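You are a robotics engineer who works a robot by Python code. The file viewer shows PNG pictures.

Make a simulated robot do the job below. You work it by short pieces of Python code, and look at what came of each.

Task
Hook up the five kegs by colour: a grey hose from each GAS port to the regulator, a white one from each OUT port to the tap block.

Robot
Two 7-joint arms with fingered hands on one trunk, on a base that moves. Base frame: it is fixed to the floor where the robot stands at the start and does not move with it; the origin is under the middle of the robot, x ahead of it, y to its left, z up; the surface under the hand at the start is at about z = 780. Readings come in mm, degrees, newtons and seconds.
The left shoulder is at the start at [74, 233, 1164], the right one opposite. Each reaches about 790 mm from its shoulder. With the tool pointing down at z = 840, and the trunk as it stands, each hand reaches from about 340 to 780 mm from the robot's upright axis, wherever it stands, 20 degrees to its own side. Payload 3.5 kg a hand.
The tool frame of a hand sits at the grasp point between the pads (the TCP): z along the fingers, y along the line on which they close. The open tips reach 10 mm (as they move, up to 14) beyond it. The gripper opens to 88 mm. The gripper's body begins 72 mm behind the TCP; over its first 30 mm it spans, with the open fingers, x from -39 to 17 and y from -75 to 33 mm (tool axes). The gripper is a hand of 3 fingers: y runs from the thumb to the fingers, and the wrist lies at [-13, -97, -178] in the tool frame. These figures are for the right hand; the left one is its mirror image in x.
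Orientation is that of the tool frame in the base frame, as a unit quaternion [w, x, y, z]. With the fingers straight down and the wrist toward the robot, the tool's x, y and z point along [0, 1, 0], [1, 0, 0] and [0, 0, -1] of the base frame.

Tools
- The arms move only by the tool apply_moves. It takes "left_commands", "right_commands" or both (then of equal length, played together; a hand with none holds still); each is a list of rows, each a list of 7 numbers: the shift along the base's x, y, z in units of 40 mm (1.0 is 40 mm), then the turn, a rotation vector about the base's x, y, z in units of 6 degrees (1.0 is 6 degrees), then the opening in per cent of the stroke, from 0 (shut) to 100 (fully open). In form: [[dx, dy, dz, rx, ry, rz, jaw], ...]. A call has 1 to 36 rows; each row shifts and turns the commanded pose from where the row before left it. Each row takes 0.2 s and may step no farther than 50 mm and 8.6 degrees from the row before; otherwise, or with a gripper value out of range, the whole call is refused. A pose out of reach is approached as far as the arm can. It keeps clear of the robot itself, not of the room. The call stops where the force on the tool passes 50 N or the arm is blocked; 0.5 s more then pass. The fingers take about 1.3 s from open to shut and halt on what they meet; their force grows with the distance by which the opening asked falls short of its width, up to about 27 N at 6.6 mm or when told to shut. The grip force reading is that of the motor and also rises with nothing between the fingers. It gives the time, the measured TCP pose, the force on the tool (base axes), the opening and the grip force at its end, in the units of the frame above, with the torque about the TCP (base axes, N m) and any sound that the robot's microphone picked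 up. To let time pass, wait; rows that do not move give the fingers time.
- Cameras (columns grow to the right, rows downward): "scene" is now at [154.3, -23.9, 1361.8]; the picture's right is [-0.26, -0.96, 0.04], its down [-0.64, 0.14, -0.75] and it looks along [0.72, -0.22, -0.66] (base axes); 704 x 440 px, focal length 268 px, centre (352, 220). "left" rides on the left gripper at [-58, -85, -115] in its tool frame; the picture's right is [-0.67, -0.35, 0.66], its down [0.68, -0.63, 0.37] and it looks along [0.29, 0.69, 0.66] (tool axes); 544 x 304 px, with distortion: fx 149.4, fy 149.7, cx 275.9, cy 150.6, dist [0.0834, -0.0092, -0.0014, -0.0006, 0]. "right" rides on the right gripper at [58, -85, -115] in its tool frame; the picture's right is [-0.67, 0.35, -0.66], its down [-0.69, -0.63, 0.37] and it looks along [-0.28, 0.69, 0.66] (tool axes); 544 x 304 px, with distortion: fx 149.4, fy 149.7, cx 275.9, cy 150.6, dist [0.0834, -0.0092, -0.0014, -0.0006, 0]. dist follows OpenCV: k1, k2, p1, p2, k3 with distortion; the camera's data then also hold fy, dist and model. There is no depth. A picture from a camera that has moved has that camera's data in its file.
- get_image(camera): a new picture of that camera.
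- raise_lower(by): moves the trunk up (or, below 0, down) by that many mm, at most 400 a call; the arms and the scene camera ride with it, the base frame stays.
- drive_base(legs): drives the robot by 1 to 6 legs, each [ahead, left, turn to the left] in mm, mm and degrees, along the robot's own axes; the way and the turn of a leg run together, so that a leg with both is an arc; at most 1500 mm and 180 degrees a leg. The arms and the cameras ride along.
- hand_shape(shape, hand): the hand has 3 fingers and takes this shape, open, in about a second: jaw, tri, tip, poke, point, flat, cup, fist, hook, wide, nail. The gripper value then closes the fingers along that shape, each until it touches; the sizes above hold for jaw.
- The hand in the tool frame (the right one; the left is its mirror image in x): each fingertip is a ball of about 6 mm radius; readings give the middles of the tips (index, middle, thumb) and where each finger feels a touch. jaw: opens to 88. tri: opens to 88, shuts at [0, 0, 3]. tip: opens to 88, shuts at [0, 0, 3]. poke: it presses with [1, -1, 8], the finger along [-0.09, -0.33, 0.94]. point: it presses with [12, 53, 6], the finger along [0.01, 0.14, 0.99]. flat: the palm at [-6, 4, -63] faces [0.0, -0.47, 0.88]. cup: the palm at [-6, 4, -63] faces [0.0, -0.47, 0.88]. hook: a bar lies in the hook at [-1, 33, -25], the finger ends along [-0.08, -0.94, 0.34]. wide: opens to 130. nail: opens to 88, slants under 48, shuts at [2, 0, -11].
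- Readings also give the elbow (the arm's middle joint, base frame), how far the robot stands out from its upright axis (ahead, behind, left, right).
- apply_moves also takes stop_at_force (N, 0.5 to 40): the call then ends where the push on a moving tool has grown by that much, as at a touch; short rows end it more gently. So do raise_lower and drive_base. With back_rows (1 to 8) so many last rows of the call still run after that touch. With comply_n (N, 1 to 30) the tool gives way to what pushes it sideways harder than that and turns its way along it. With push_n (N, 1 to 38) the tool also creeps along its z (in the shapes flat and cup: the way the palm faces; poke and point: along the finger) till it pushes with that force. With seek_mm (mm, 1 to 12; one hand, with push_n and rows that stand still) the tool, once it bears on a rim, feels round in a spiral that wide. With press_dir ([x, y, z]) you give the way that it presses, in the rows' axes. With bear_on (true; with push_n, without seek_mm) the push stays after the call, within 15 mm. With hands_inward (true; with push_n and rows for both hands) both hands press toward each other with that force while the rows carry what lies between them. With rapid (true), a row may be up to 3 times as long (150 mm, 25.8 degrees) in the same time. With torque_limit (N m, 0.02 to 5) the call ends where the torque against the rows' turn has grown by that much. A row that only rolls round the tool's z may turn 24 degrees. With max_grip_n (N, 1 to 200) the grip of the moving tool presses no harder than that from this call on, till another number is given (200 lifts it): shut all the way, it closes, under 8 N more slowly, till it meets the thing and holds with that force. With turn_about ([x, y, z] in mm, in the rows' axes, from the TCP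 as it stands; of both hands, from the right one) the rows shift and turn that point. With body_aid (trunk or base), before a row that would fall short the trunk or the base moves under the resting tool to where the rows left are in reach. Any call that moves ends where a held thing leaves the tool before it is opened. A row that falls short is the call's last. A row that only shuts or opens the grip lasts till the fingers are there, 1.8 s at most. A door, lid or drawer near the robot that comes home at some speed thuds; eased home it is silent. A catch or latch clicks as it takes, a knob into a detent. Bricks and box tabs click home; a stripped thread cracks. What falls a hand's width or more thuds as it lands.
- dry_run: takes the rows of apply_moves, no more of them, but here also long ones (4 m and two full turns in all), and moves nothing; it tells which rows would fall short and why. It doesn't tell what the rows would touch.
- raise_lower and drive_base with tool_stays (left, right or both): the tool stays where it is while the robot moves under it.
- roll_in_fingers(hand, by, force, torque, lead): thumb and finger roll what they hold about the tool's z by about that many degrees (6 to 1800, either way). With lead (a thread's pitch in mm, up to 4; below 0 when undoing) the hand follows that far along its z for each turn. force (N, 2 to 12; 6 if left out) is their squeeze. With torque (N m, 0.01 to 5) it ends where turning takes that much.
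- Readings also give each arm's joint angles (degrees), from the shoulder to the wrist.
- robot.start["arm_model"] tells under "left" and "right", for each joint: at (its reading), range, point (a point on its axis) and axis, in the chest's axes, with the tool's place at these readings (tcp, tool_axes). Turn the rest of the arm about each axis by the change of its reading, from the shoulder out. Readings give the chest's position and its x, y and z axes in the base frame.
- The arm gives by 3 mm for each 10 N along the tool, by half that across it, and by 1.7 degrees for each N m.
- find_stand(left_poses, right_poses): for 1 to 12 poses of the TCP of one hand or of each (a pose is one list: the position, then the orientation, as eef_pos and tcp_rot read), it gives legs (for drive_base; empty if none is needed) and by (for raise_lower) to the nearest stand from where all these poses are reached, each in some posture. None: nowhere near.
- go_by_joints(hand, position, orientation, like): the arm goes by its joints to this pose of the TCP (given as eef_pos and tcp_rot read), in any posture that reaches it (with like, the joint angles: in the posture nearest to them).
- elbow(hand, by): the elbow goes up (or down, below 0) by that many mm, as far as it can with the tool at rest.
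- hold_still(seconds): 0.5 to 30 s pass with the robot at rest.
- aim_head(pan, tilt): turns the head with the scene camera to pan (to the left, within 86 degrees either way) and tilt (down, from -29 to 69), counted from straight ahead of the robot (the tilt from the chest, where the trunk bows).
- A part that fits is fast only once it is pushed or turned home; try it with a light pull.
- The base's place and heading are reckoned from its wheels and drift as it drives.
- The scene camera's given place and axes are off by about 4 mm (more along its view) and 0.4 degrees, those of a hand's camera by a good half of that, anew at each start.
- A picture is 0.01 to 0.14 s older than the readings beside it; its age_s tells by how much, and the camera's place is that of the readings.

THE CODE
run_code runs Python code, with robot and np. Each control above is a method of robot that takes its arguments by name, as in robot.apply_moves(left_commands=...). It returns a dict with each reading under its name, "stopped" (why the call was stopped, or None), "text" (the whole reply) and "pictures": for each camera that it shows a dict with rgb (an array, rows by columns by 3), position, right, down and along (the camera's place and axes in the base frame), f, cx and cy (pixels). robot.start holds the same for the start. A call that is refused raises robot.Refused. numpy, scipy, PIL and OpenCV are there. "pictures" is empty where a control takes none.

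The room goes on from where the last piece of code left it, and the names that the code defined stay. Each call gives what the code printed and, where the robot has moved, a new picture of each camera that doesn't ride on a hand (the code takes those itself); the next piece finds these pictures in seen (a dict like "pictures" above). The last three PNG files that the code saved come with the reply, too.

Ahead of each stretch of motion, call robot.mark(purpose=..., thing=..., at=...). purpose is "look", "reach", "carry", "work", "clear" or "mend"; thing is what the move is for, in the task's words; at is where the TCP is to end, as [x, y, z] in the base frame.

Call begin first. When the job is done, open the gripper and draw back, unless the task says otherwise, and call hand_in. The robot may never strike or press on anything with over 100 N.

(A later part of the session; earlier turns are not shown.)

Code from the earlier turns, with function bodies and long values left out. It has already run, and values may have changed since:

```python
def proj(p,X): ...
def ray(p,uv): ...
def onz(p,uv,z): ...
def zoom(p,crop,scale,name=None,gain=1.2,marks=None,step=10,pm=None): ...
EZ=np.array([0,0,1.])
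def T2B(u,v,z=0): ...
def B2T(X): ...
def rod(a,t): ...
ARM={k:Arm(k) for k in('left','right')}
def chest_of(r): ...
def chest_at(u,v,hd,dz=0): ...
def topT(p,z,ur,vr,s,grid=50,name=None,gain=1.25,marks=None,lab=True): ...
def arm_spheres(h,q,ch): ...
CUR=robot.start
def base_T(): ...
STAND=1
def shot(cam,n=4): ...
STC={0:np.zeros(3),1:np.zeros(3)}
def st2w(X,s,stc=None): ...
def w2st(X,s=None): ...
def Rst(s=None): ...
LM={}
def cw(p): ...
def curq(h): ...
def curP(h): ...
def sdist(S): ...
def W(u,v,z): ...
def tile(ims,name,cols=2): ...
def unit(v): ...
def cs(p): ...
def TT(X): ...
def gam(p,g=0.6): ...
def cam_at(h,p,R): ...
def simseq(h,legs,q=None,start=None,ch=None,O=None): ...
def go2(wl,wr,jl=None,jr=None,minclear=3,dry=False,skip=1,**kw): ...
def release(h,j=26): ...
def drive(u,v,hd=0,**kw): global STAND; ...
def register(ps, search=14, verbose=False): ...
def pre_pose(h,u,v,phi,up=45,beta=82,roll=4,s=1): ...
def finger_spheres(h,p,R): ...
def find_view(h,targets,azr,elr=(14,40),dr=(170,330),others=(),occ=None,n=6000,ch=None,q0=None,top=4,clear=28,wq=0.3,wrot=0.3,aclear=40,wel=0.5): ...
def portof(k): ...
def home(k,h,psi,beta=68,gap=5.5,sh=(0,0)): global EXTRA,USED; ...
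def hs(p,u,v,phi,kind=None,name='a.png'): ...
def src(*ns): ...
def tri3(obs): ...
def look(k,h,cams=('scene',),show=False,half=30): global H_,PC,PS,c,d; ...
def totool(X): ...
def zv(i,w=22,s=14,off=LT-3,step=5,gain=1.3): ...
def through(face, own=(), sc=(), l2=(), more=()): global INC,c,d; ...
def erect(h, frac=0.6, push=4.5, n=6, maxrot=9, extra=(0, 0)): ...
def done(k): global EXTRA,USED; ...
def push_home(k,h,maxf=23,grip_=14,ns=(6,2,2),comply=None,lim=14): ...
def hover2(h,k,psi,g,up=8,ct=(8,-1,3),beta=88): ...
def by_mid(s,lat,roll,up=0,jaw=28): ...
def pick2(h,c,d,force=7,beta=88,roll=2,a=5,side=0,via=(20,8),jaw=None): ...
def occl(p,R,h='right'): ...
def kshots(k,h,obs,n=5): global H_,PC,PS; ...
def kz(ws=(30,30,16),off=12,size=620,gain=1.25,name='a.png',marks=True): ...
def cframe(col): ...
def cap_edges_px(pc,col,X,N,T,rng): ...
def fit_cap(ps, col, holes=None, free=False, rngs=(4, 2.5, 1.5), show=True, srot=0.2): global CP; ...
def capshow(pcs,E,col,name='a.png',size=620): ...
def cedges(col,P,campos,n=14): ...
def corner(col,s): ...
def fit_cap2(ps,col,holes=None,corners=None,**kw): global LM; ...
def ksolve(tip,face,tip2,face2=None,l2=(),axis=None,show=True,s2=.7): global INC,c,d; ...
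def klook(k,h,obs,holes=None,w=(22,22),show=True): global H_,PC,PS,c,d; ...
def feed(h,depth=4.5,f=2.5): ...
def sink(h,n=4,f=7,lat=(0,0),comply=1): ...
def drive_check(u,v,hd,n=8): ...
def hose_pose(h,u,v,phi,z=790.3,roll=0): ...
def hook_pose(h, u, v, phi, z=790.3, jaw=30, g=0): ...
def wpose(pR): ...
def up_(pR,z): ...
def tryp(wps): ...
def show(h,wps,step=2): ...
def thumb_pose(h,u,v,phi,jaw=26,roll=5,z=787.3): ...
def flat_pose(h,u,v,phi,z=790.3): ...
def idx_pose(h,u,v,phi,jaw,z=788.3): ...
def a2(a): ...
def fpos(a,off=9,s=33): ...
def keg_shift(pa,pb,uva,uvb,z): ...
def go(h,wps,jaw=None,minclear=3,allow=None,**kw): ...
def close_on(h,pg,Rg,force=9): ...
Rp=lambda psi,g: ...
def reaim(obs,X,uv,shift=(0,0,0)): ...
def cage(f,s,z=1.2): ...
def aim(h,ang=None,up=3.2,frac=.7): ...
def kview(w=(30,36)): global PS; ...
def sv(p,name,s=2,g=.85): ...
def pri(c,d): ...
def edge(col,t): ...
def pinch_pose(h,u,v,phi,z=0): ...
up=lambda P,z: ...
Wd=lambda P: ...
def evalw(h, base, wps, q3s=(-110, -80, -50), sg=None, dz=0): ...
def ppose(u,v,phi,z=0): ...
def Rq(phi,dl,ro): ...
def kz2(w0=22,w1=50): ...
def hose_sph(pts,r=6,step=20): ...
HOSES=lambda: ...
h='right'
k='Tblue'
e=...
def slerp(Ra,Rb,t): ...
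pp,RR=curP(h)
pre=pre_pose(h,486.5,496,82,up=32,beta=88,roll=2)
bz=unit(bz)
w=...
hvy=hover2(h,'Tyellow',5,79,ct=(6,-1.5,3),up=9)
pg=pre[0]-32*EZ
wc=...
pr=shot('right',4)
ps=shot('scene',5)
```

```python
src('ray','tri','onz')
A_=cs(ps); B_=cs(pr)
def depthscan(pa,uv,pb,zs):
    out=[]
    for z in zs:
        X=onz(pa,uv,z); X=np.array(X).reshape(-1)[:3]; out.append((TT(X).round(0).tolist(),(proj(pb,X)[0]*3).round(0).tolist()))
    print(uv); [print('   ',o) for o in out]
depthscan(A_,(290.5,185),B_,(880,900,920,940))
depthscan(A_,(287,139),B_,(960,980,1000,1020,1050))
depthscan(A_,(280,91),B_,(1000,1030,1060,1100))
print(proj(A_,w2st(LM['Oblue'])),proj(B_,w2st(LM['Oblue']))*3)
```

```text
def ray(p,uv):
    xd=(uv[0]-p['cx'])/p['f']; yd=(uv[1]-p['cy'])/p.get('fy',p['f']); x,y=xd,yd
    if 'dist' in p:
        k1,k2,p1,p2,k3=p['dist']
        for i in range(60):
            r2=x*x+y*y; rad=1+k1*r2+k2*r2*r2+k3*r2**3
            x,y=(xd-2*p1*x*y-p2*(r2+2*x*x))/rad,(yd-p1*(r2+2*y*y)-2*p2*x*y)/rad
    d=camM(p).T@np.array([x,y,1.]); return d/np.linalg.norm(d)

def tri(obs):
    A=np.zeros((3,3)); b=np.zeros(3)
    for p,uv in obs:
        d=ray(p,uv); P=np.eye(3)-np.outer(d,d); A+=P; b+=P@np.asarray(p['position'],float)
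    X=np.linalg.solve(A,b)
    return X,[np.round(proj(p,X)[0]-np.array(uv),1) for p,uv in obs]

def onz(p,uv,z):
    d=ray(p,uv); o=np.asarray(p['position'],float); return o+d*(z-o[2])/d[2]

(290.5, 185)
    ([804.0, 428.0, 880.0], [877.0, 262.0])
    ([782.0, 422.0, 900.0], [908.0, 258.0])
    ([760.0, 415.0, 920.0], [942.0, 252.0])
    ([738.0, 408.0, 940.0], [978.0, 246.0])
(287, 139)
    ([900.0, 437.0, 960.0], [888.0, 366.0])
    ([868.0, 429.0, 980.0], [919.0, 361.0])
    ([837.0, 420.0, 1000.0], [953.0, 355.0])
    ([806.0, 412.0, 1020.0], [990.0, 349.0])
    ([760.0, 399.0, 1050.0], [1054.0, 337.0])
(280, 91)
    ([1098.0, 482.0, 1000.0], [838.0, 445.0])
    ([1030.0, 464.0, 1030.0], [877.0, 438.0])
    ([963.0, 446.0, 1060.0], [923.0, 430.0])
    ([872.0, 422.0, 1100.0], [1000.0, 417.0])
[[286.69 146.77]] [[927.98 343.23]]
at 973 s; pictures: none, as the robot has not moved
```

```python
bw=B2T(st2w(T2B(*base_T()[:2]),STAND)); base=(bw[0],bw[1],base_T()[2]+STC[STAND][2]); print(np.round(base,1), CUR['chest position'], chest_at(*base)[0].round(0), st2w(np.array(CUR['chest position']),STAND).round(0))
h='right'
for dz in (0,55,80):
    print('dz',dz)
    pre=pre_pose(h,437,85,90,up=24,beta=88,roll=2)
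    for x in evalw(h,base,[pre,up(pre,-24)],dz=dz,q3s=(-100,-70,-40)): print('  pick',x)
    for psi in (0,10):
        hv=hover2(h,'Oblue',psi,80,ct=(5,-1.5,3),up=9)
        for x in evalw(h,base,[hv,up(hv,-24)],dz=dz,q3s=(-100,-70,-40))[:1]: print('  Oblue',psi,x)
    h='left'
    for x in evalw(h,base,[(W(900,470,1015),Rp(10,48)),(W(900,370,1010),Rp(10,48))],dz=dz,q3s=(-100,-70))[:1]: print('  nudge',x)
    h='right'
```

```text
[115.1 262.2  -0.3] [207.2, 189.4, 1157.7] [ 217.  200. 1148.] [ 212.  199. 1158.]
dz 0
  pick (-2, [8, 46, -40, 146, 36, -107, 95], [-21, -20, -8, 140, 17, -90, 12], (21, 'table', 2))
  pick (-3, [36, 63, -70, 147, 38, -104, 123], [-21, -20, -8, 140, 17, -90, 12], (21, 'table', 2))
  Oblue 0 (23, [100, 2, -100, 35, -13, -17, 51], [96, 0, -96, 30, -23, -15, 54], (11, 'blue', 0))
  Oblue 10 (24, [99, 5, -100, 32, 90, 11, -68], [97, 1, -106, 27, 83, 14, -59], (11, 'blue', 0))
  nudge (39, [98, 44, -100, 41, -35, 33, 63], [102, 33, -107, 41, -36, 25, 78], (14, 'post10', 2))
dz 55
  pick (7, [1, 42, -40, 137, 147, 92, -150], [0, 41, -41, 132, 147, 86, -148], (21, 'table', 2))
  pick (7, [1, 42, -40, 137, 22, -92, 85], [1, 42, -42, 133, 18, -86, 85], (21, 'table', 2))
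  nudge (35, [92, 40, -100, 38, -28, 30, 55], [97, 30, -107, 37, -28, 22, 69], (14, 'post10', 2))
dz 80
  pick (12, [-1, 40, -40, 132, 148, 86, -148], [-2, 39, -41, 128, 148, 80, -146], (21, 'table', 2))
  pick (12, [-1, 40, -40, 132, 17, -86, 81], [-1, 40, -42, 128, 13, -80, 82], (21, 'table', 2))
  nudge (31, [90, 38, -100, 35, -24, 30, 50], [94, 27, -107, 33, -24, 22, 64], (14, 'post10', 2))
at 973 s; pictures: none, as the robot has not moved
```

```python
for base in ((118,400,0),(118,440,0),(110,470,-5)):
    print('==',base); h='right'
    T_={'pickB':[pre_pose(h,437,85,90,up=28,beta=88,roll=2),pre_pose(h,437,85,90,up=0,beta=88,roll=2)],
        'Oblue':[hover2(h,'Oblue',5,80,ct=(5,-1.5,3),up=9),hover2(h,'Oblue',5,80,ct=(5,-1.5,3),up=-15)],
        'pickx':[pre_pose(h,486,496,82,up=28,beta=88,roll=2),pre_pose(h,486,496,82,up=0,beta=88,roll=2)],
        'hook':[hook_pose(h,425,222,90),hook_pose(h,470,-100,90)],
        'hook2':[hook_pose(h,425,222,160),hook_pose(h,470,-100,160)],
        'Tyel':[hover2(h,'Tyellow',5,80,ct=(5,-1.5,3),up=9),hover2(h,'Tyellow',5,80,ct=(5,-1.5,3),up=-15)],
        'Oyel':[hover2(h,'Oyellow',0,80,ct=(5,-1.5,3),up=9),hover2(h,'Oyellow',0,80,ct=(5,-1.5,3),up=-15)]}
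    for nm,w_ in T_.items():
        o=evalw(h,base,w_,q3s=(-100,-70,-40)); print('  ',nm,o[0] if o else None)
    h='left'; o=evalw(h,base,[(W(900,470,1015),Rp(0,45)),(W(900,370,1010),Rp(0,45))],q3s=(-100,-70)); print('   nudge',o[0] if o else None)
h='right'
```

```text
== (118, 400, 0)
   pickB (1, [3, 94, -40, 143, 23, -58, 105], [3, 88, -42, 139, 20, -58, 103], (21, 'table', 2))
   Oblue (52, [81, 31, -70, 68, 7, -12, -5], [77, 29, -67, 66, 3, -10, -6], (11, 'blue', 0))
   pickx (21, [53, 3, -70, 103, 127, 143, -144], [48, 2, -70, 100, 128, 135, -141], (21, 'table', 2))
   hook None
   hook2 (10, [14, 72, -40, 134, -131, 51, 150], [3, 87, -26, 79, -63, 71, 57], (21, 'table', 0))
   Tyel (59, [33, 59, -40, 85, -14, 21, -21], [32, 55, -39, 81, -15, 24, -25], (9, 'table', 9))
   Oyel (63, [75, 51, -70, 81, -8, -9, 12], [71, 49, -66, 79, -12, -7, 11], (11, 'yellow', 0))
   nudge None
== (118, 440, 0)
   pickB (5, [0, 103, -40, 139, 14, -45, 111], [0, 96, -42, 135, 13, -46, 107], (21, 'table', 2))
   Oblue (58, [79, 37, -70, 72, 6, -9, -5], [76, 35, -67, 70, 3, -8, -6], (11, 'blue', 0))
   pickx (20, [51, 10, -70, 111, 127, 144, -145], [46, 9, -70, 108, 127, 136, -142], (21, 'table', 2))
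   hook None
   hook2 (12, [36, 89, -70, 132, -117, 26, 156], [28, 92, -63, 68, -44, 73, 41], (21, 'table', 0))
   Tyel (63, [49, 70, -70, 81, 31, 34, -58], [47, 67, -71, 77, 30, 37, -60], (9, 'table', 9))
   Oyel (63, [74, 56, -70, 81, -39, -4, 41], [69, 53, -65, 79, -42, -2, 39], (11, 'yellow', 0))
   nudge None
== (110, 470, -5)
   pickB (12, [7, 98, -40, 132, 27, -39, 92], [7, 92, -42, 129, 24, -40, 90], (21, 'table', 2))
   Oblue (50, [81, 31, -70, 62, -83, 2, 78], [74, 27, -59, 60, -82, 8, 63], (11, 'blue', 0))
   pickx (27, [52, 12, -70, 112, 134, 137, -143], [47, 11, -70, 108, 134, 129, -140], (21, 'table', 2))
   hook (1, [6, 60, -40, 143, 33, -89, 89], [-11, 90, -16, 96, 96, -21, 1], (21, 'table', 0))
   hook2 (19, [18, 77, -40, 125, -109, 48, 129], [29, 77, -39, 52, -77, 92, 42], (21, 'table', 0))
   Tyel (63, [54, 62, -70, 69, 14, 39, -45], [52, 59, -70, 65, 13, 42, -47], (9, 'table', 9))
   Oyel (67, [76, 49, -70, 71, -1, 6, -3], [73, 47, -67, 69, -3, 8, -6], (11, 'yellow', 0))
   nudge None
at 973 s; pictures: none, as the robot has not moved
```

```python
h='left'; Rn=Rp(8,48)
pl_,Rl_=curP('left')
wl=[(W(790,290,1070),slerp(Rl_,Rn,.35)),(W(825,410,1090),slerp(Rl_,Rn,.8)),(W(880,475,1068),Rn)]
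h='right'; pp,RR=curP(h); bz=RR[:,2].copy(); bz[2]=-.6; bz=unit(bz); RB=pre_pose(h,437,85,90,up=28,beta=88,roll=2)[1]
wr=[(pp+10*EZ-bz*40,RR),(W(630,70,935),slerp(RR,RB,.35))]
simseq('left',[('l',wl),('down',[(W(895,472,1014),Rn)]),('push',[(W(895,367,1006),Rn)])]); simseq('right',[('r',wr)],start=(pp+7*EZ,RR))
robot.mark(purpose='clear',thing='white plug in the blue port of the tap block',at=[float(x) for x in wr[-1][0]])
release('right',27); pp,RR=curP(h); wr[0]=(pp+4*EZ-bz*40,RR)
robot.mark(purpose='reach',thing='grey hose that hangs over the OUT port of the blue keg',at=[float(x) for x in W(895,472,1014)])
r=go2(wl,wr,jl=8,vmax=28,skip=3)
pl=shot('left',4); ps=shot('scene',4); sv(pl,'a.png',3)
```

```text
l 9 {'qend': array([ 116.,   41., -145.,   48.,   27.,   37.,   32.]), 'err': 0.0, 'marg': 2, 'clear': (42, 'yellow', 3)}
down 3 {'qend': array([ 107.,   36., -142.,   38.,   28.,   38.,   29.]), 'err': 0.0, 'marg': 3, 'clear': (19, 'post10', 2)}
push 5 {'qend': array([ 109.,   25., -143.,   38.,   31.,   28.,   38.]), 'err': 0.0, 'marg': 4, 'clear': (12, 'post10', 2)}
r 8 {'qend': array([ 74.,  74., -96., 129.,  -8., -63.,  86.]), 'err': 0.0, 'marg': 15, 'clear': (12, 'post3', 2)}
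13 rows (22, 'table', 9, 'right', 3) 0 [ 117.   41. -145.   50.   28.   36.   31.] [ 74.  74. -97. 129.  -8. -63.  87.] 
t 977.3 stop=None | T [ 880.   474.5 1067.2] F [ 0.6 -0.8 -0.1] w 7.5 gf 0.1 q [ 114   44 -136   50   16   33   37] || left joints allow a turn about the tool's z of: [30.0, -190.0] ; right joints allow a turn about the tool's z of: [150.0, -70.0]
t 977.3 stop=None | T [629.6  69.5 933.7] F [-0.6 -1.1  0.7] w 22.1 gf 0.1 q [ 73  73 -98 129 -10 -64  88] || left joints allow a turn about the tool's z of: [30.0, -190.0] ; right joints allow a turn about the tool's z of: [150.0, -70.0]
at 977 s; pictures: scene, a.png
```

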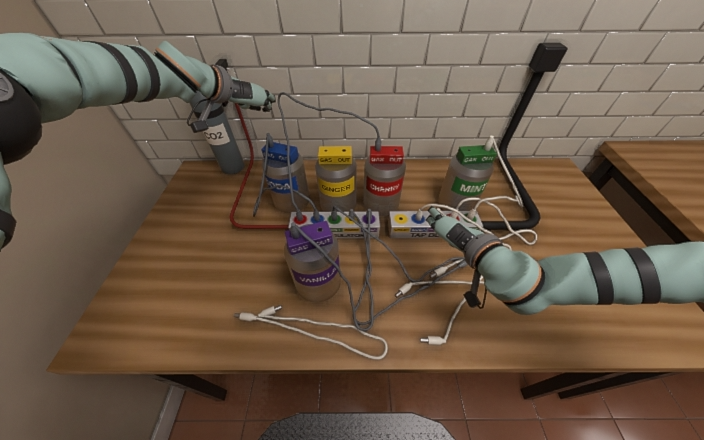

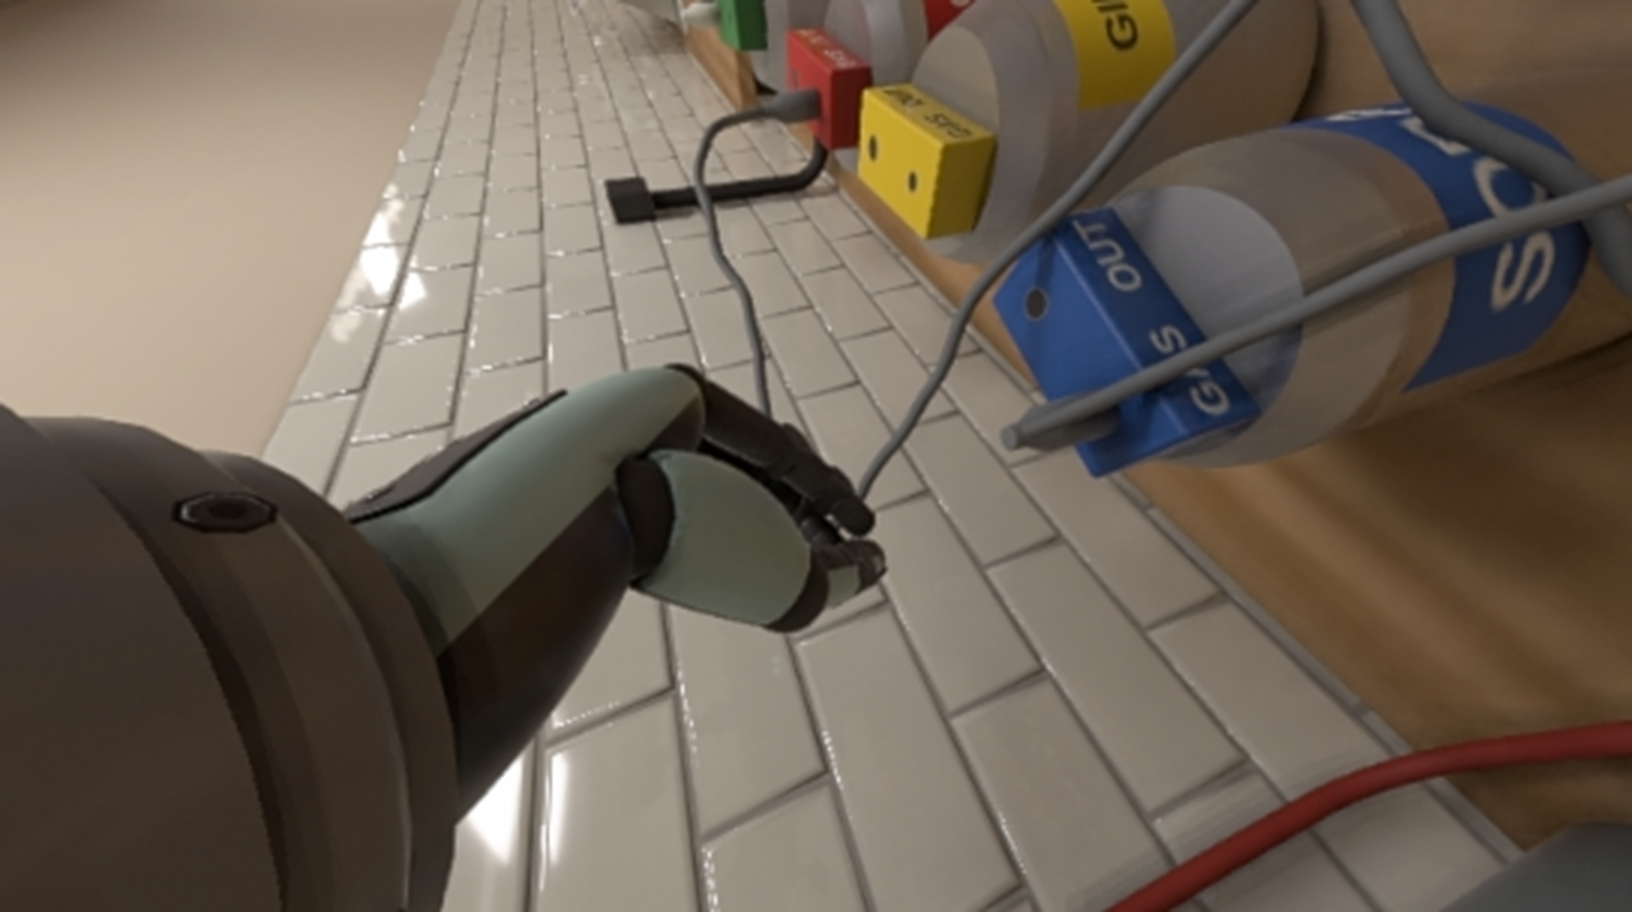

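```python
def curve3(pa,uvs,pb,poly,sc=1,zs=np.arange(785,1200,2.)):
    # for points uvs of picture pa: the depth at which they fall on the polyline in picture pb
    poly=np.array(poly,float)/sc; out=[]
    for uv in uvs:
        X=np.array([onz(pa,uv,z) for z in zs]); U=proj(pb,X); D=[]
        for a_,b_ in zip(poly[:-1],poly[1:]):
            t=np.clip((U-a_)@(b_-a_)/((b_-a_)@(b_-a_)),0,1); D.append(np.linalg.norm(U-a_-t[:,None]*(b_-a_),axis=1))
        D=np.nan_to_num(np.min(D,0),nan=99); i=D.argmin(); out.append(TT(X[i])); print(uv,TT(X[i]).round(0),round(D[i],1))
    return np.array(out)
zoom(gam(cs(ps),.85),(250,80,400,220),8,name='b.png',gain=1.1,step=10)
```

```text
at 977 s; pictures: b.png
```

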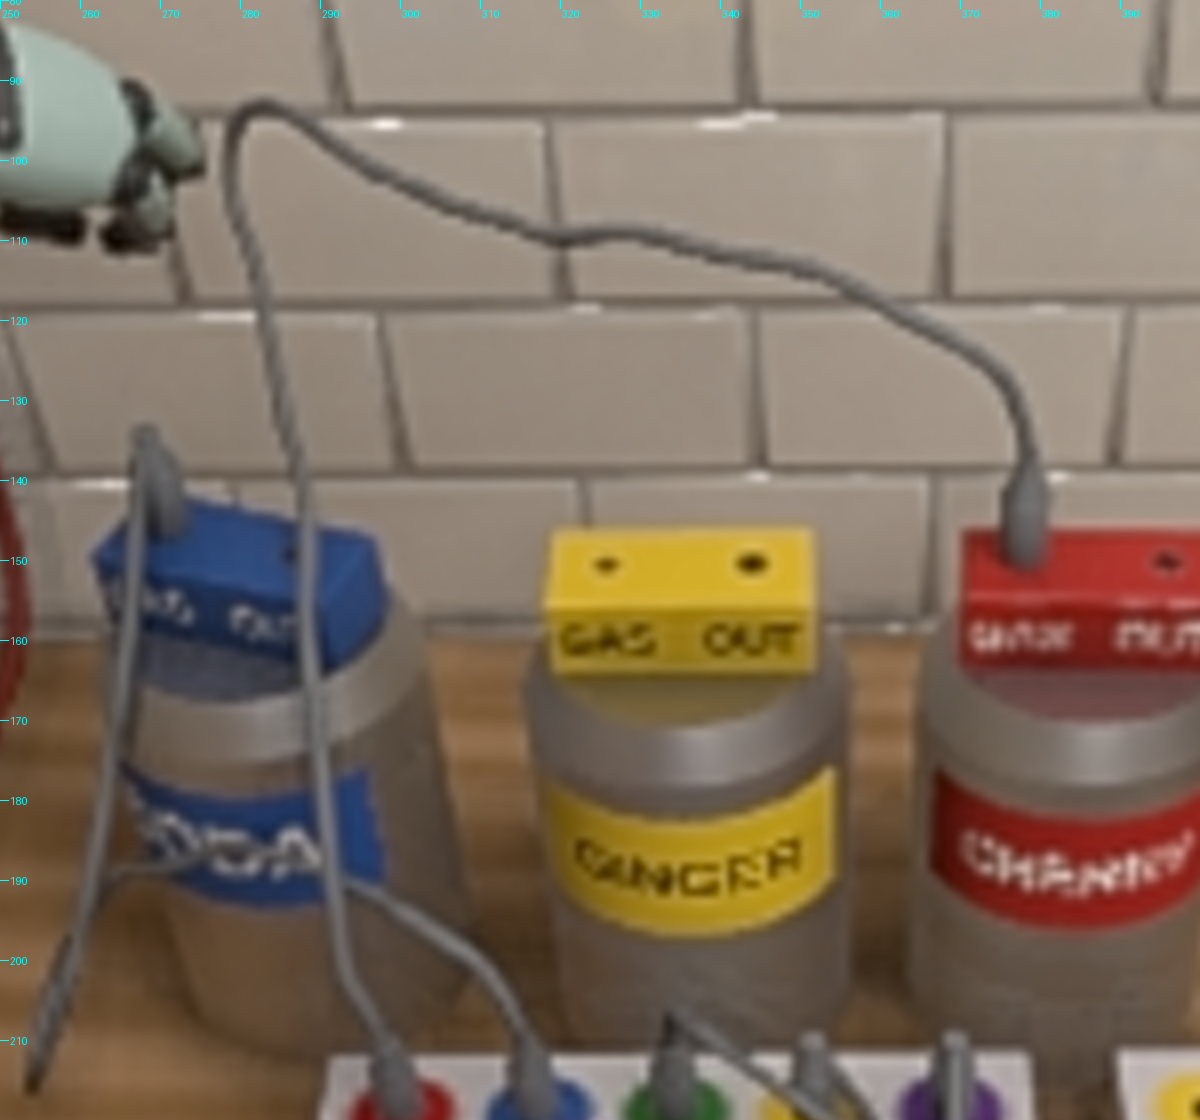

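```python
A_=cs(ps); B_=cs(pl)
G4a=curve3(A_,[(290.5,180),(288.3,160),(287,140),(283,120),(279,103)],B_,[(1245,0),(1140,115),(1070,200),(985,280),(940,370),(865,485),(800,570)],3)
G4b=curve3(A_,[(305,105),(321,109.5),(350,113.5),(372,125)],B_,[(775,470),(765,400),(745,295),(720,255),(698,180),(715,125),(765,110)],3)
```

```text
(290.5, 180) [776. 416. 931.] 5.9
(288.3, 160) [807. 419. 969.] 1.3
(287, 140) [ 845.  422. 1001.] 0.1
(283, 120) [ 890.  433. 1029.] 0.4
(279, 103) [ 922.  443. 1057.] 0.2
(305, 105) [ 882.  372. 1071.] 0.5
(321, 109.5) [ 852.  331. 1075.] 0.3
(350, 113.5) [ 848.  265. 1067.] 1.1
(372, 125) [ 839.  214. 1043.] 0.9
at 977 s; pictures: none, as the robot has not moved
```

```python
h='left'
robot.mark(purpose='work',thing='nudge the grey hose away from the OUT port of the blue keg',at=[float(x) for x in W(897,385,1009)])
w=[(W(897,479,1022),Rn),(W(898,455,1013),Rn),(W(898,385,1009),Rn)]
r=go(h,w,vmax=14,stop_at_force=None) if False else go(h,w,vmax=14)
pl=shot('left',3); ps=shot('scene',4); sv(pl,'a.png',2); zoom(gam(cs(ps),.85),(250,70,400,220),6,name='b.png',gain=1.1,step=10)
```

```text
t 980.6 stop=None | T [ 898.4  383.9 1008.7] F [-1.  -0.5 -0.4] w 6.6 gf 0.1 q [ 106   30 -130   40   13   26   45] || left joints allow a turn about the tool's z of: [10.0, -140.0]
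at 981 s; pictures: scene, a.png, b.png
```

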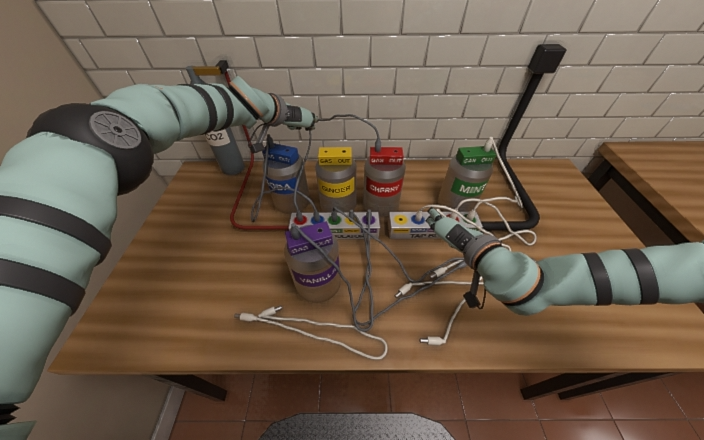

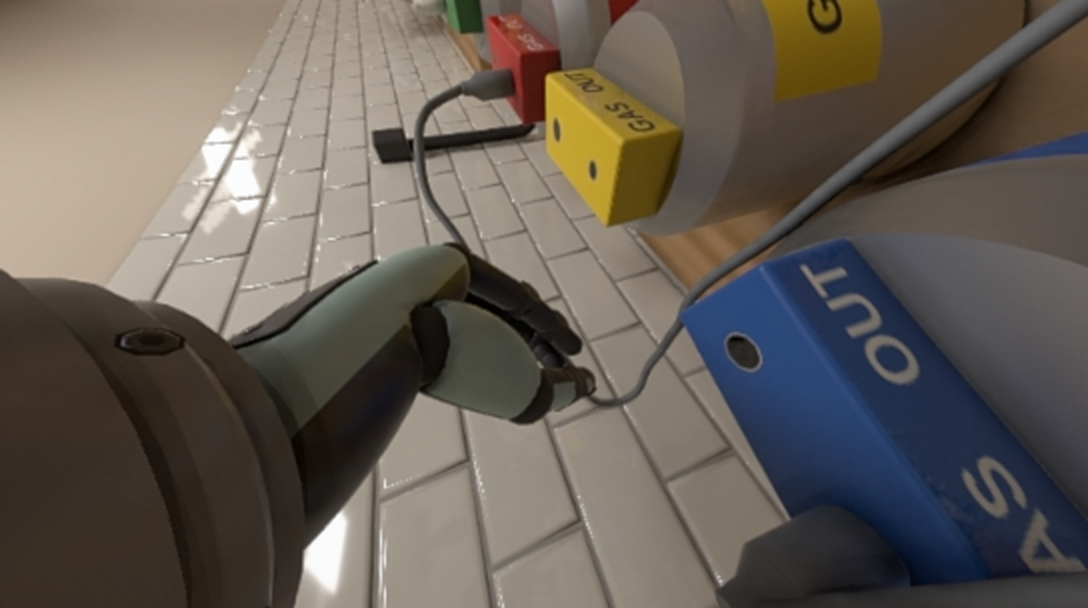

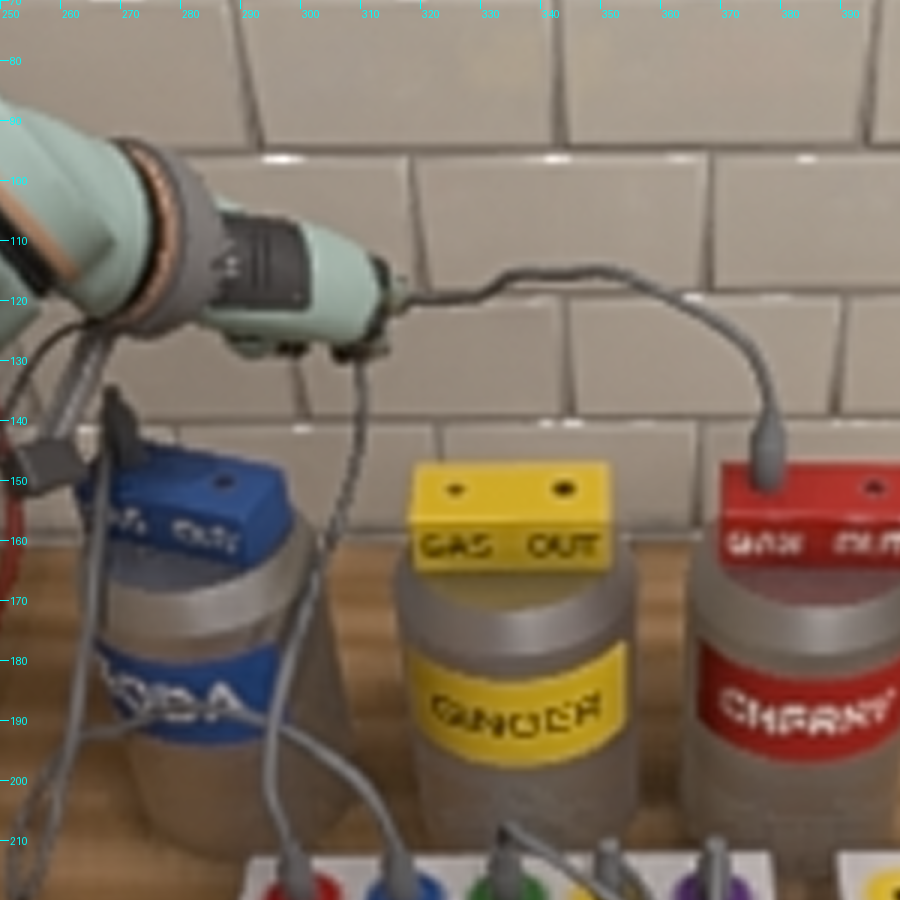

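```python
pp,RR=curP('left')
robot.mark(purpose='clear',thing='grey hose beside the blue keg',at=[float(x) for x in W(835,392,1080)])
r=go('left',[(pp-35*RR[:,2]+e(0,6,0),RR),(W(835,392,1080),RR)],vmax=22)
NB=(110,465,-5)
drive_check(*NB)
def stay_check(hh,NB):
    bw=B2T(st2w(T2B(*base_T()[:2]),STAND)); b0=np.array([bw[0],bw[1],base_T()[2]+STC[STAND][2]]); p_,R_=curP(hh); q=curq(hh)
    for t in np.linspace(0,1,5):
        Cw,CRw=chest_at(*(b0+(np.array(NB)-b0)*t)); chn=(w2st(Cw),Rst().T@CRw)
        q,er=ARM[hh].ik(chn[1].T@(p_-chn[0]),chn[1].T@R_,q,40,margin=4); print(hh,q.round(0),round(er,2),sdist(arm_spheres(hh,q,chn)[0]))
stay_check('right',NB)
ps=shot('scene',4); zoom(gam(cs(ps),.85),(250,70,400,220),6,name='b.png',gain=1.1,step=10); sv(shot('left',3),'a.png',2)
```

```text
Traceback (most recent call last):
  File "code493", line 3, in <module>
    r=go('left',[(pp-35*RR[:,2]+e(0,6,0),RR),(W(835,392,1080),RR)],vmax=22)
                                ~^^^^^^^
TypeError: 'float' object is not callable
at 981 s; pictures: none, as the robot has not moved
```

```python
def dT(du,dv,dz): return W(du,dv,dz)-W(0,0,0)
r=go('left',[(pp-35*RR[:,2]+dT(0,6,0),RR),(W(835,392,1080),RR)],vmax=22)
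NB=(110,465,-5)
drive_check(*NB)
def stay_check(hh,NB):
    bw=B2T(st2w(T2B(*base_T()[:2]),STAND)); b0=np.array([bw[0],bw[1],base_T()[2]+STC[STAND][2]]); p_,R_=curP(hh); q=curq(hh)
    for t in np.linspace(0,1,5):
        Cw,CRw=chest_at(*(b0+(np.array(NB)-b0)*t)); chn=(w2st(Cw),Rst().T@CRw)
        q,er=ARM[hh].ik(chn[1].T@(p_-chn[0]),chn[1].T@R_,q,40,margin=4); print(hh,q.round(0),round(er,2),sdist(arm_spheres(hh,q,chn)[0]))
stay_check('right',NB)
ps=shot('scene',4); zoom(gam(cs(ps),.85),(250,70,400,220),6,name='b.png',gain=1.1,step=10); sv(shot('left',3),'a.png',2)
```

```text
t 983.1 stop=None | T [ 835.2  393.7 1079.2] F [ 0.   0.2 -0.4] w 6.6 gf 0.0 q [ 123   46 -133   72   15   13   49] || left joints allow a turn about the tool's z of: [70.0, -190.0]
left (58, 'post10', 19, np.float64(0.62)) end (74, 'post10', 21, np.float64(1.0))
right (16, 'purple', 27, np.float64(1.0)) end (16, 'purple', 27, np.float64(1.0))
right [ 76.  76. -97. 131.  -8. -63.  87.] 0.0 (127, 'post12', 0)
right [ 75.  82. -98. 128. -19. -53.  90.] 0.0 (127, 'post12', 0)
right [ 73.  88. -97. 124. -31. -42.  96.] 0.0 (127, 'post12', 0)
right [ 70.  91. -94. 118. -46. -34. 108.] 0.0 (127, 'post12', 0)
right [ 66.  93. -90. 111. -67. -28. 126.] 0.0 (127, 'post12', 0)
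at 983 s; pictures: scene, b.png, a.png
```

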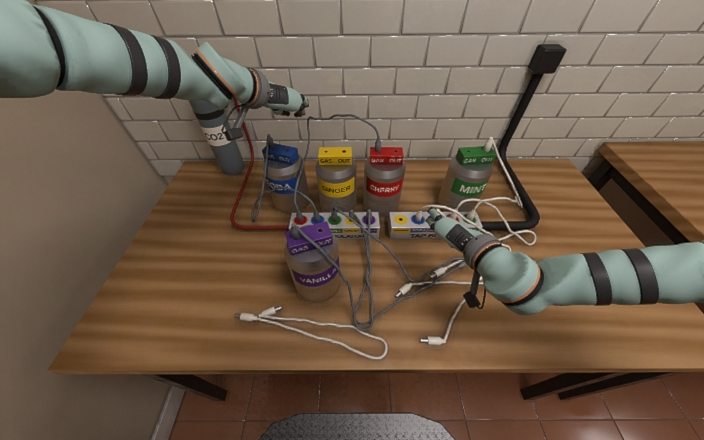

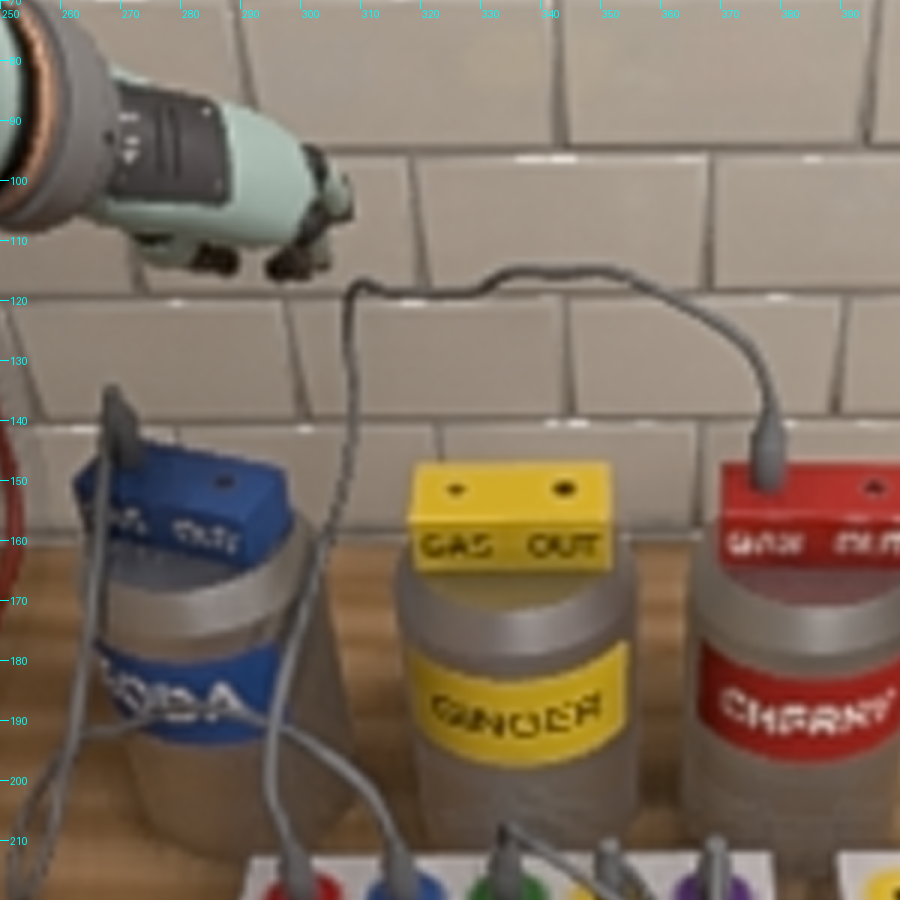

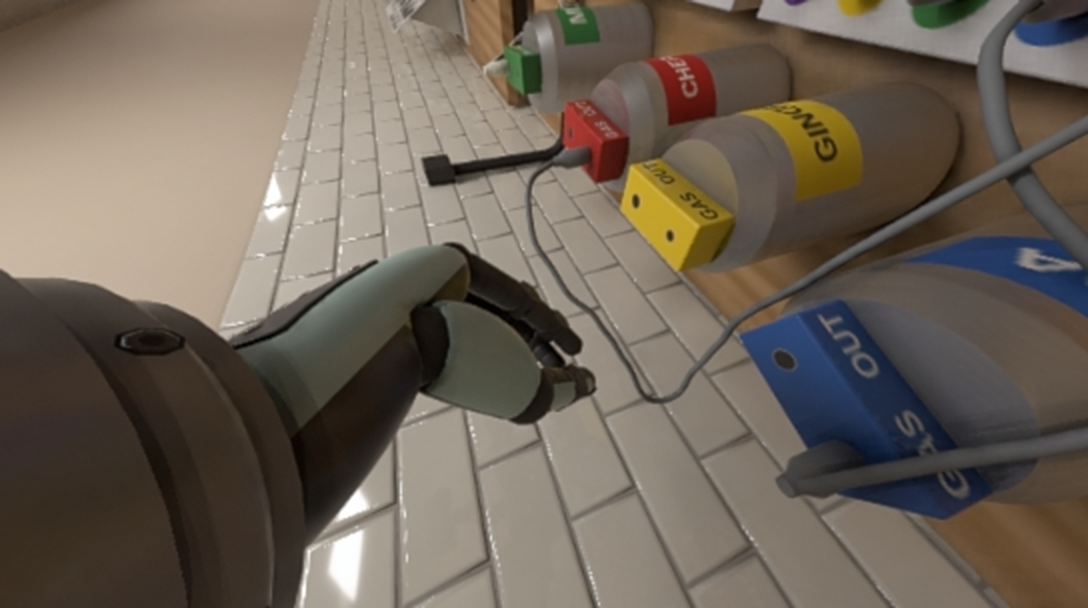

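```python
robot.mark(purpose='reach',thing='second plug of the white hose for the OUT port of the blue keg',at=[float(x) for x in W(437,85,790)])
r=drive(*NB,tool_stays='right')
ps=shot('scene',6); register([ps]); print(TT(curP('left')[0]),TT(curP('right')[0]),curq('left').round(0),curq('right').round(0))
topT(cw(ps),786,(370,780),(-300,560),2.1,50,'b.png')
```

```text
stop None base [112.5 445.1  -4.8] []
stand 10 [ 5.84 14.72 -0.05] n 7 median err 0.18 bad []
[ 837.3  538.  1080.3] [629.5  69.4 934.6] [ 122.   46. -133.   72.   15.   13.   49.] [ 64.  90. -92. 109. -67. -30. 126.]
at 988 s; pictures: scene, b.png
```

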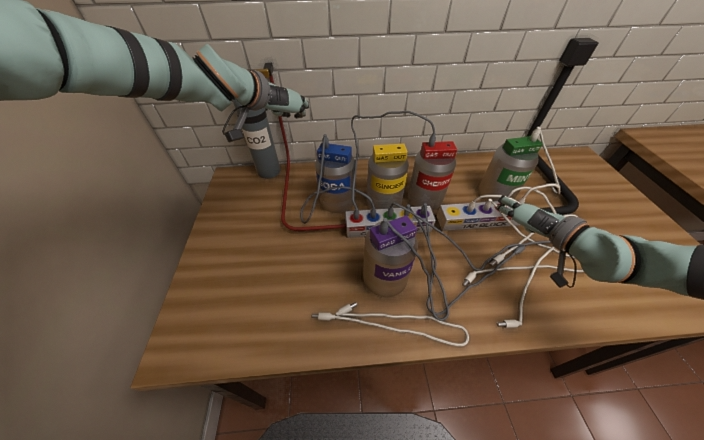

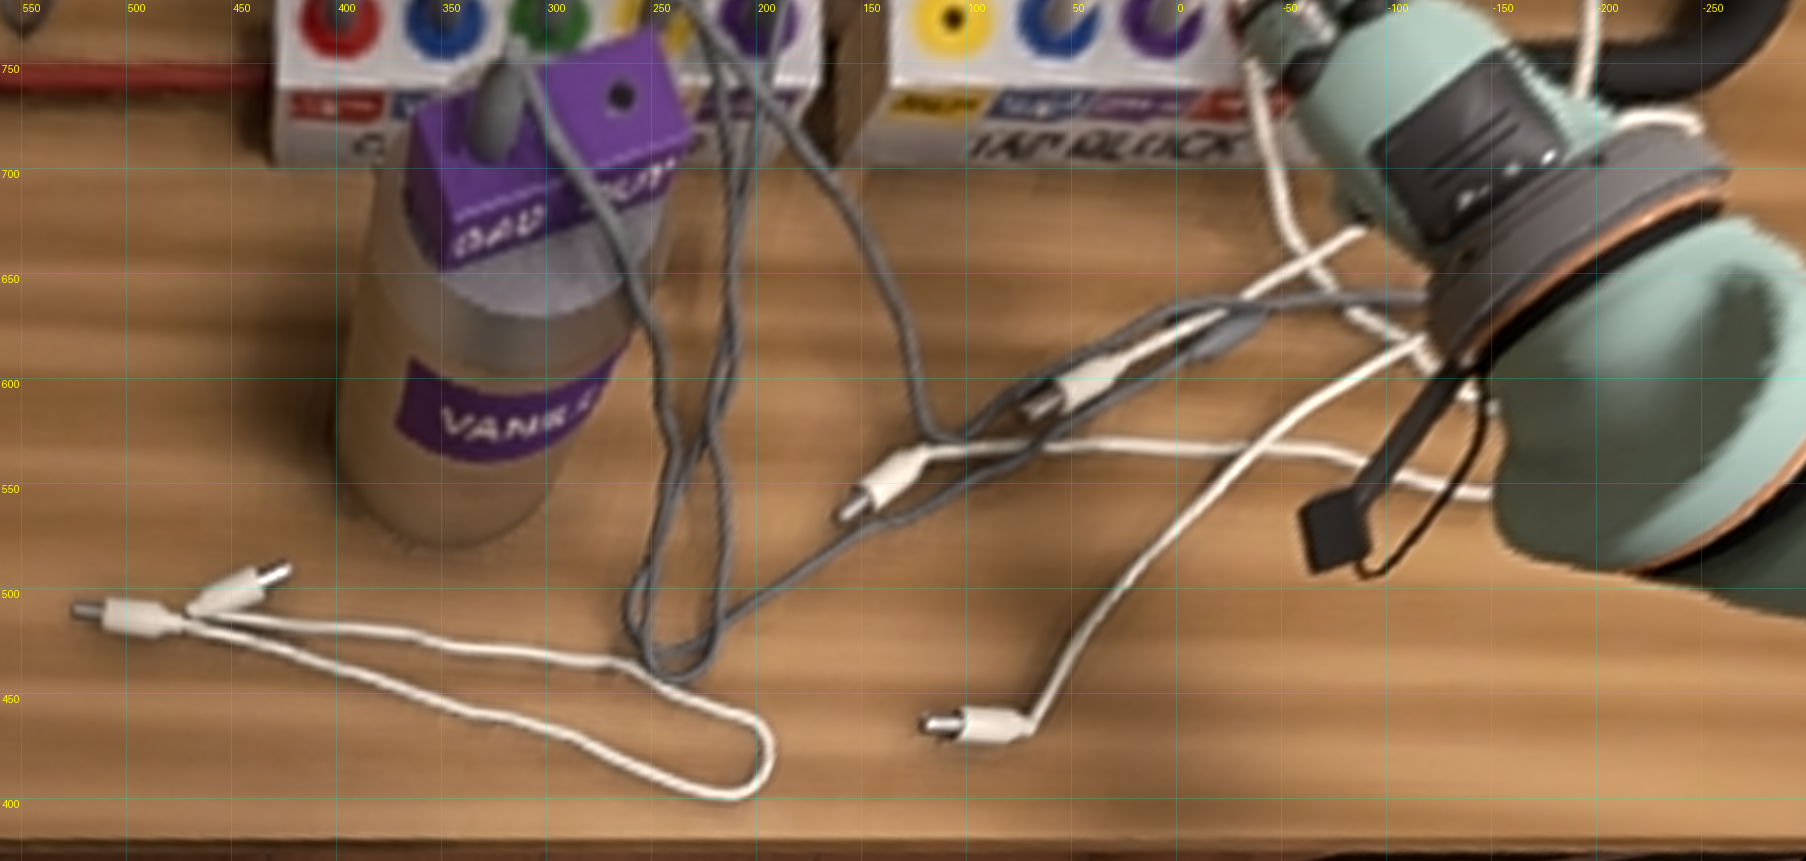

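```python
h='right'; k='Oblue'; KIND='w'; Hb=portof(k); ch=chest_of(CUR); C_,CR_=ch
pre=pre_pose(h,435,90,88,up=26,beta=88,roll=2); pp,RR=curP(h)
wr=[(W(540,88,880),slerp(RR,pre[1],.65)),(W(465,92,830),pre[1]),pre]
hv=hover2(h,k,4,81,ct=(6,-1.5,3),up=9); pg=pre[0]-26*EZ; Rg=pre[1]
wc=[(pg+22*EZ,Rg),(W(540,100,870),Rq(90,4,10)),(W(650,160,1000),Rq(92,14,38)),(W(740,300,1075),Rq(94,42,66)),(W(815,402,1058),Rq(94,72,76)),hv]
simseq(h,[('to',wr),('down',[(pg,Rg)]),('carry',wc)])
q,er=ARM[h].ik(CR_.T@(hv[0]-C_),CR_.T@hv[1],np.array([80,31,-70,62,-5,-5,5.]),30,margin=5); S,_=arm_spheres(h,q,ch); O=occl(*hv,h)
HOSES=lambda:np.vstack([hose_sph([(859,471,1012),(810,510,920),(775,555,830)]),hose_sph([(733,357,868),(760,430,905),(775,555,830)])])
Og=np.vstack([O,hose_sph([(859,471,975),(859,471,1015),(810,510,920)],r=8,step=5)])
vs=find_view('left',[Hb+2*EZ,Hb+12*EZ],(88,140),elr=(12,26),dr=(110,240),others=[np.vstack([S,finger_spheres(h,*hv)]),HOSES()],occ=[Og,Og],aclear=28,top=6,n=9000,clear=25)
```

```text
to 12 {'qend': array([  64.,   96., -107.,  132.,    9.,  -44.,  118.]), 'err': 0.0, 'marg': 12, 'clear': (47, 'table', 2)}
down 2 {'qend': array([  60.,   92., -107.,  129.,    4.,  -45.,  123.]), 'err': 0.0, 'marg': 14, 'clear': (21, 'table', 2)}
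carry 22 {'qend': array([ 101.,   26., -117.,   58.,  -63.,  -29.,  114.]), 'err': 0.0, 'marg': 13, 'clear': (0, 'purple', 9)}
734 found
tcp [ 914.  536. 1025.] cam [ 763.  512. 1013.] az 134 el 15 L 122 rot 64 sc 4.18 [ 74.  33. -60.  57.  -8. -34.  79.] [462.  16.]
tcp [933. 544. 978.] cam [ 789.  555. 1031.] az 113 el 20 L 148 rot 83 sc 4.50 [  89.   22. -120.   15.   44.   19.   90.] [526.  65.]
tcp [ 941.  501. 1017.] cam [ 790.  528. 1019.] az 118 el 18 L 121 rot 43 sc 3.13 [ 91.  22. -96.  20.  23.  12.  50.] [404.  26.]
tcp [921. 536. 976.] cam [ 774.  522. 1014.] az 127 el 16 L 122 rot 81 sc 4.51 [ 75.  30. -60.  44.  14. -17.  75.] [481.  46.]
tcp [ 930.  513. 1000.] cam [ 778.  525. 1014.] az 124 el 15 L 123 rot 44 sc 2.72 [  93.   27. -100.   34.   27.   -4.   57.] [365.  24.]
tcp [ 929.  538. 1025.] cam [ 776.  540. 1018.] az 121 el 15 L 137 rot 66 sc 4.55 [ 69.  28. -39.  45.  -1.  -6.  47.] [510.  26.]
at 988 s; pictures: none, as the robot has not moved
```

```python
wc=[(pg+22*EZ,Rg),(W(545,95,870),Rq(90,4,10)),(W(665,140,1010),Rq(92,14,38)),(W(765,280,1088),Rq(94,42,64)),(W(822,402,1060),Rq(94,72,76)),hv]
simseq(h,[('to',wr),('down',[(pg,Rg)]),('carry',wc)])
def reaim_pose(hh,P,R,X,uv,shift=(0,0,0)):
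    pc=cam_at(hh,P,R); o=np.array(pc['position']); o2=o+dT(*shift); r0=unit(ray(pc,uv)); w=unit(X-o2); Q=rod(unit(np.cross(r0,w)),np.arccos(r0@w)); return o2+Q@(P-o),Q@R
ob=reaim_pose('left',vs[4][1],vs[4][2],Hb+7*EZ,(400,55),shift=(-10,6,8)); print(TT(ob[0]),proj(cam_at('left',*ob),np.array([Hb,Hb+25*EZ,w2st(corner('blue',(-1,-1))),w2st(corner('blue',(-1,1)))])).round(0))
wl=[(ob[0]+dT(-25,10,35),slerp(curP('left')[1],ob[1],.6)),ob]
go2(wl,wr,dry=True,vmax=26)
```

```text
to 12 {'qend': array([  64.,   96., -107.,  132.,    9.,  -44.,  118.]), 'err': 0.0, 'marg': 12, 'clear': (47, 'table', 2)}
down 2 {'qend': array([  60.,   92., -107.,  129.,    4.,  -45.,  123.]), 'err': 0.0, 'marg': 14, 'clear': (21, 'table', 2)}
carry 22 {'qend': array([ 100.,   26., -115.,   58.,  -65.,  -27.,  112.]), 'err': 0.0, 'marg': 14, 'clear': (19, 'purple', 9)}
[ 920.2  512.  1023.2] [[413.  57.]
 [369.  49.]
 [471. -11.]
 [395. 163.]]
13 rows (47, 'table', 2, 'right', 13) 0 [ 81.  33. -69.  46.  14.  -7.  47.] [  64.   96. -107.  132.    9.  -44.  119.]
at 988 s; pictures: scene
```

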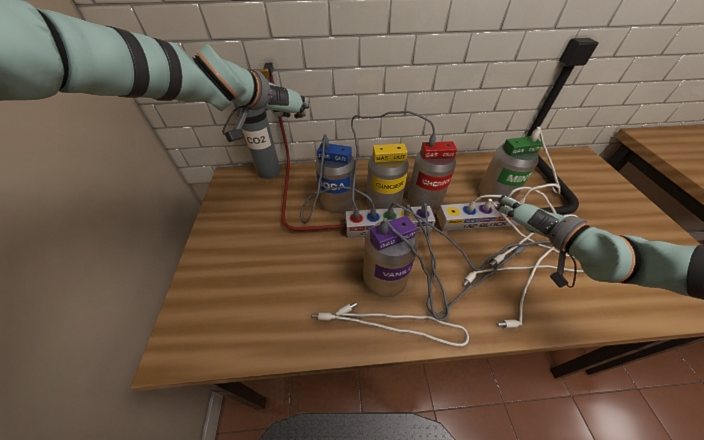

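```python
r=go2(wl,wr,jr=26,vmax=26)
pr=shot('right',5); hs(pr,435,90,88); sv(shot('left',3),'b.png',2)
```

```text
13 rows (47, 'table', 2, 'right', 13) 0 [ 81.  33. -69.  46.  14.  -7.  47.] [  64.   96. -107.  132.    9.  -44.  119.] 
t 990.4 stop=None | T [ 920.9  512.4 1022.3] F [0.2 0.2 0.2] w 6.6 gf 0.1 q [ 83  36 -70  51  16 -10  49] || left joints allow a turn about the tool's z of: [40.0, -90.0] ; right joints allow a turn about the tool's z of: [60.0, -290.0]
t 990.4 stop=None | T [434.3  87.1 816.1] F [-0.5  0.3 -0.7] w 22.0 gf 0.0 q [  63   99 -105  135    9  -44  117] || left joints allow a turn about the tool's z of: [40.0, -90.0] ; right joints allow a turn about the tool's z of: [60.0, -290.0]
at 990 s; pictures: scene, a.png, b.png
```

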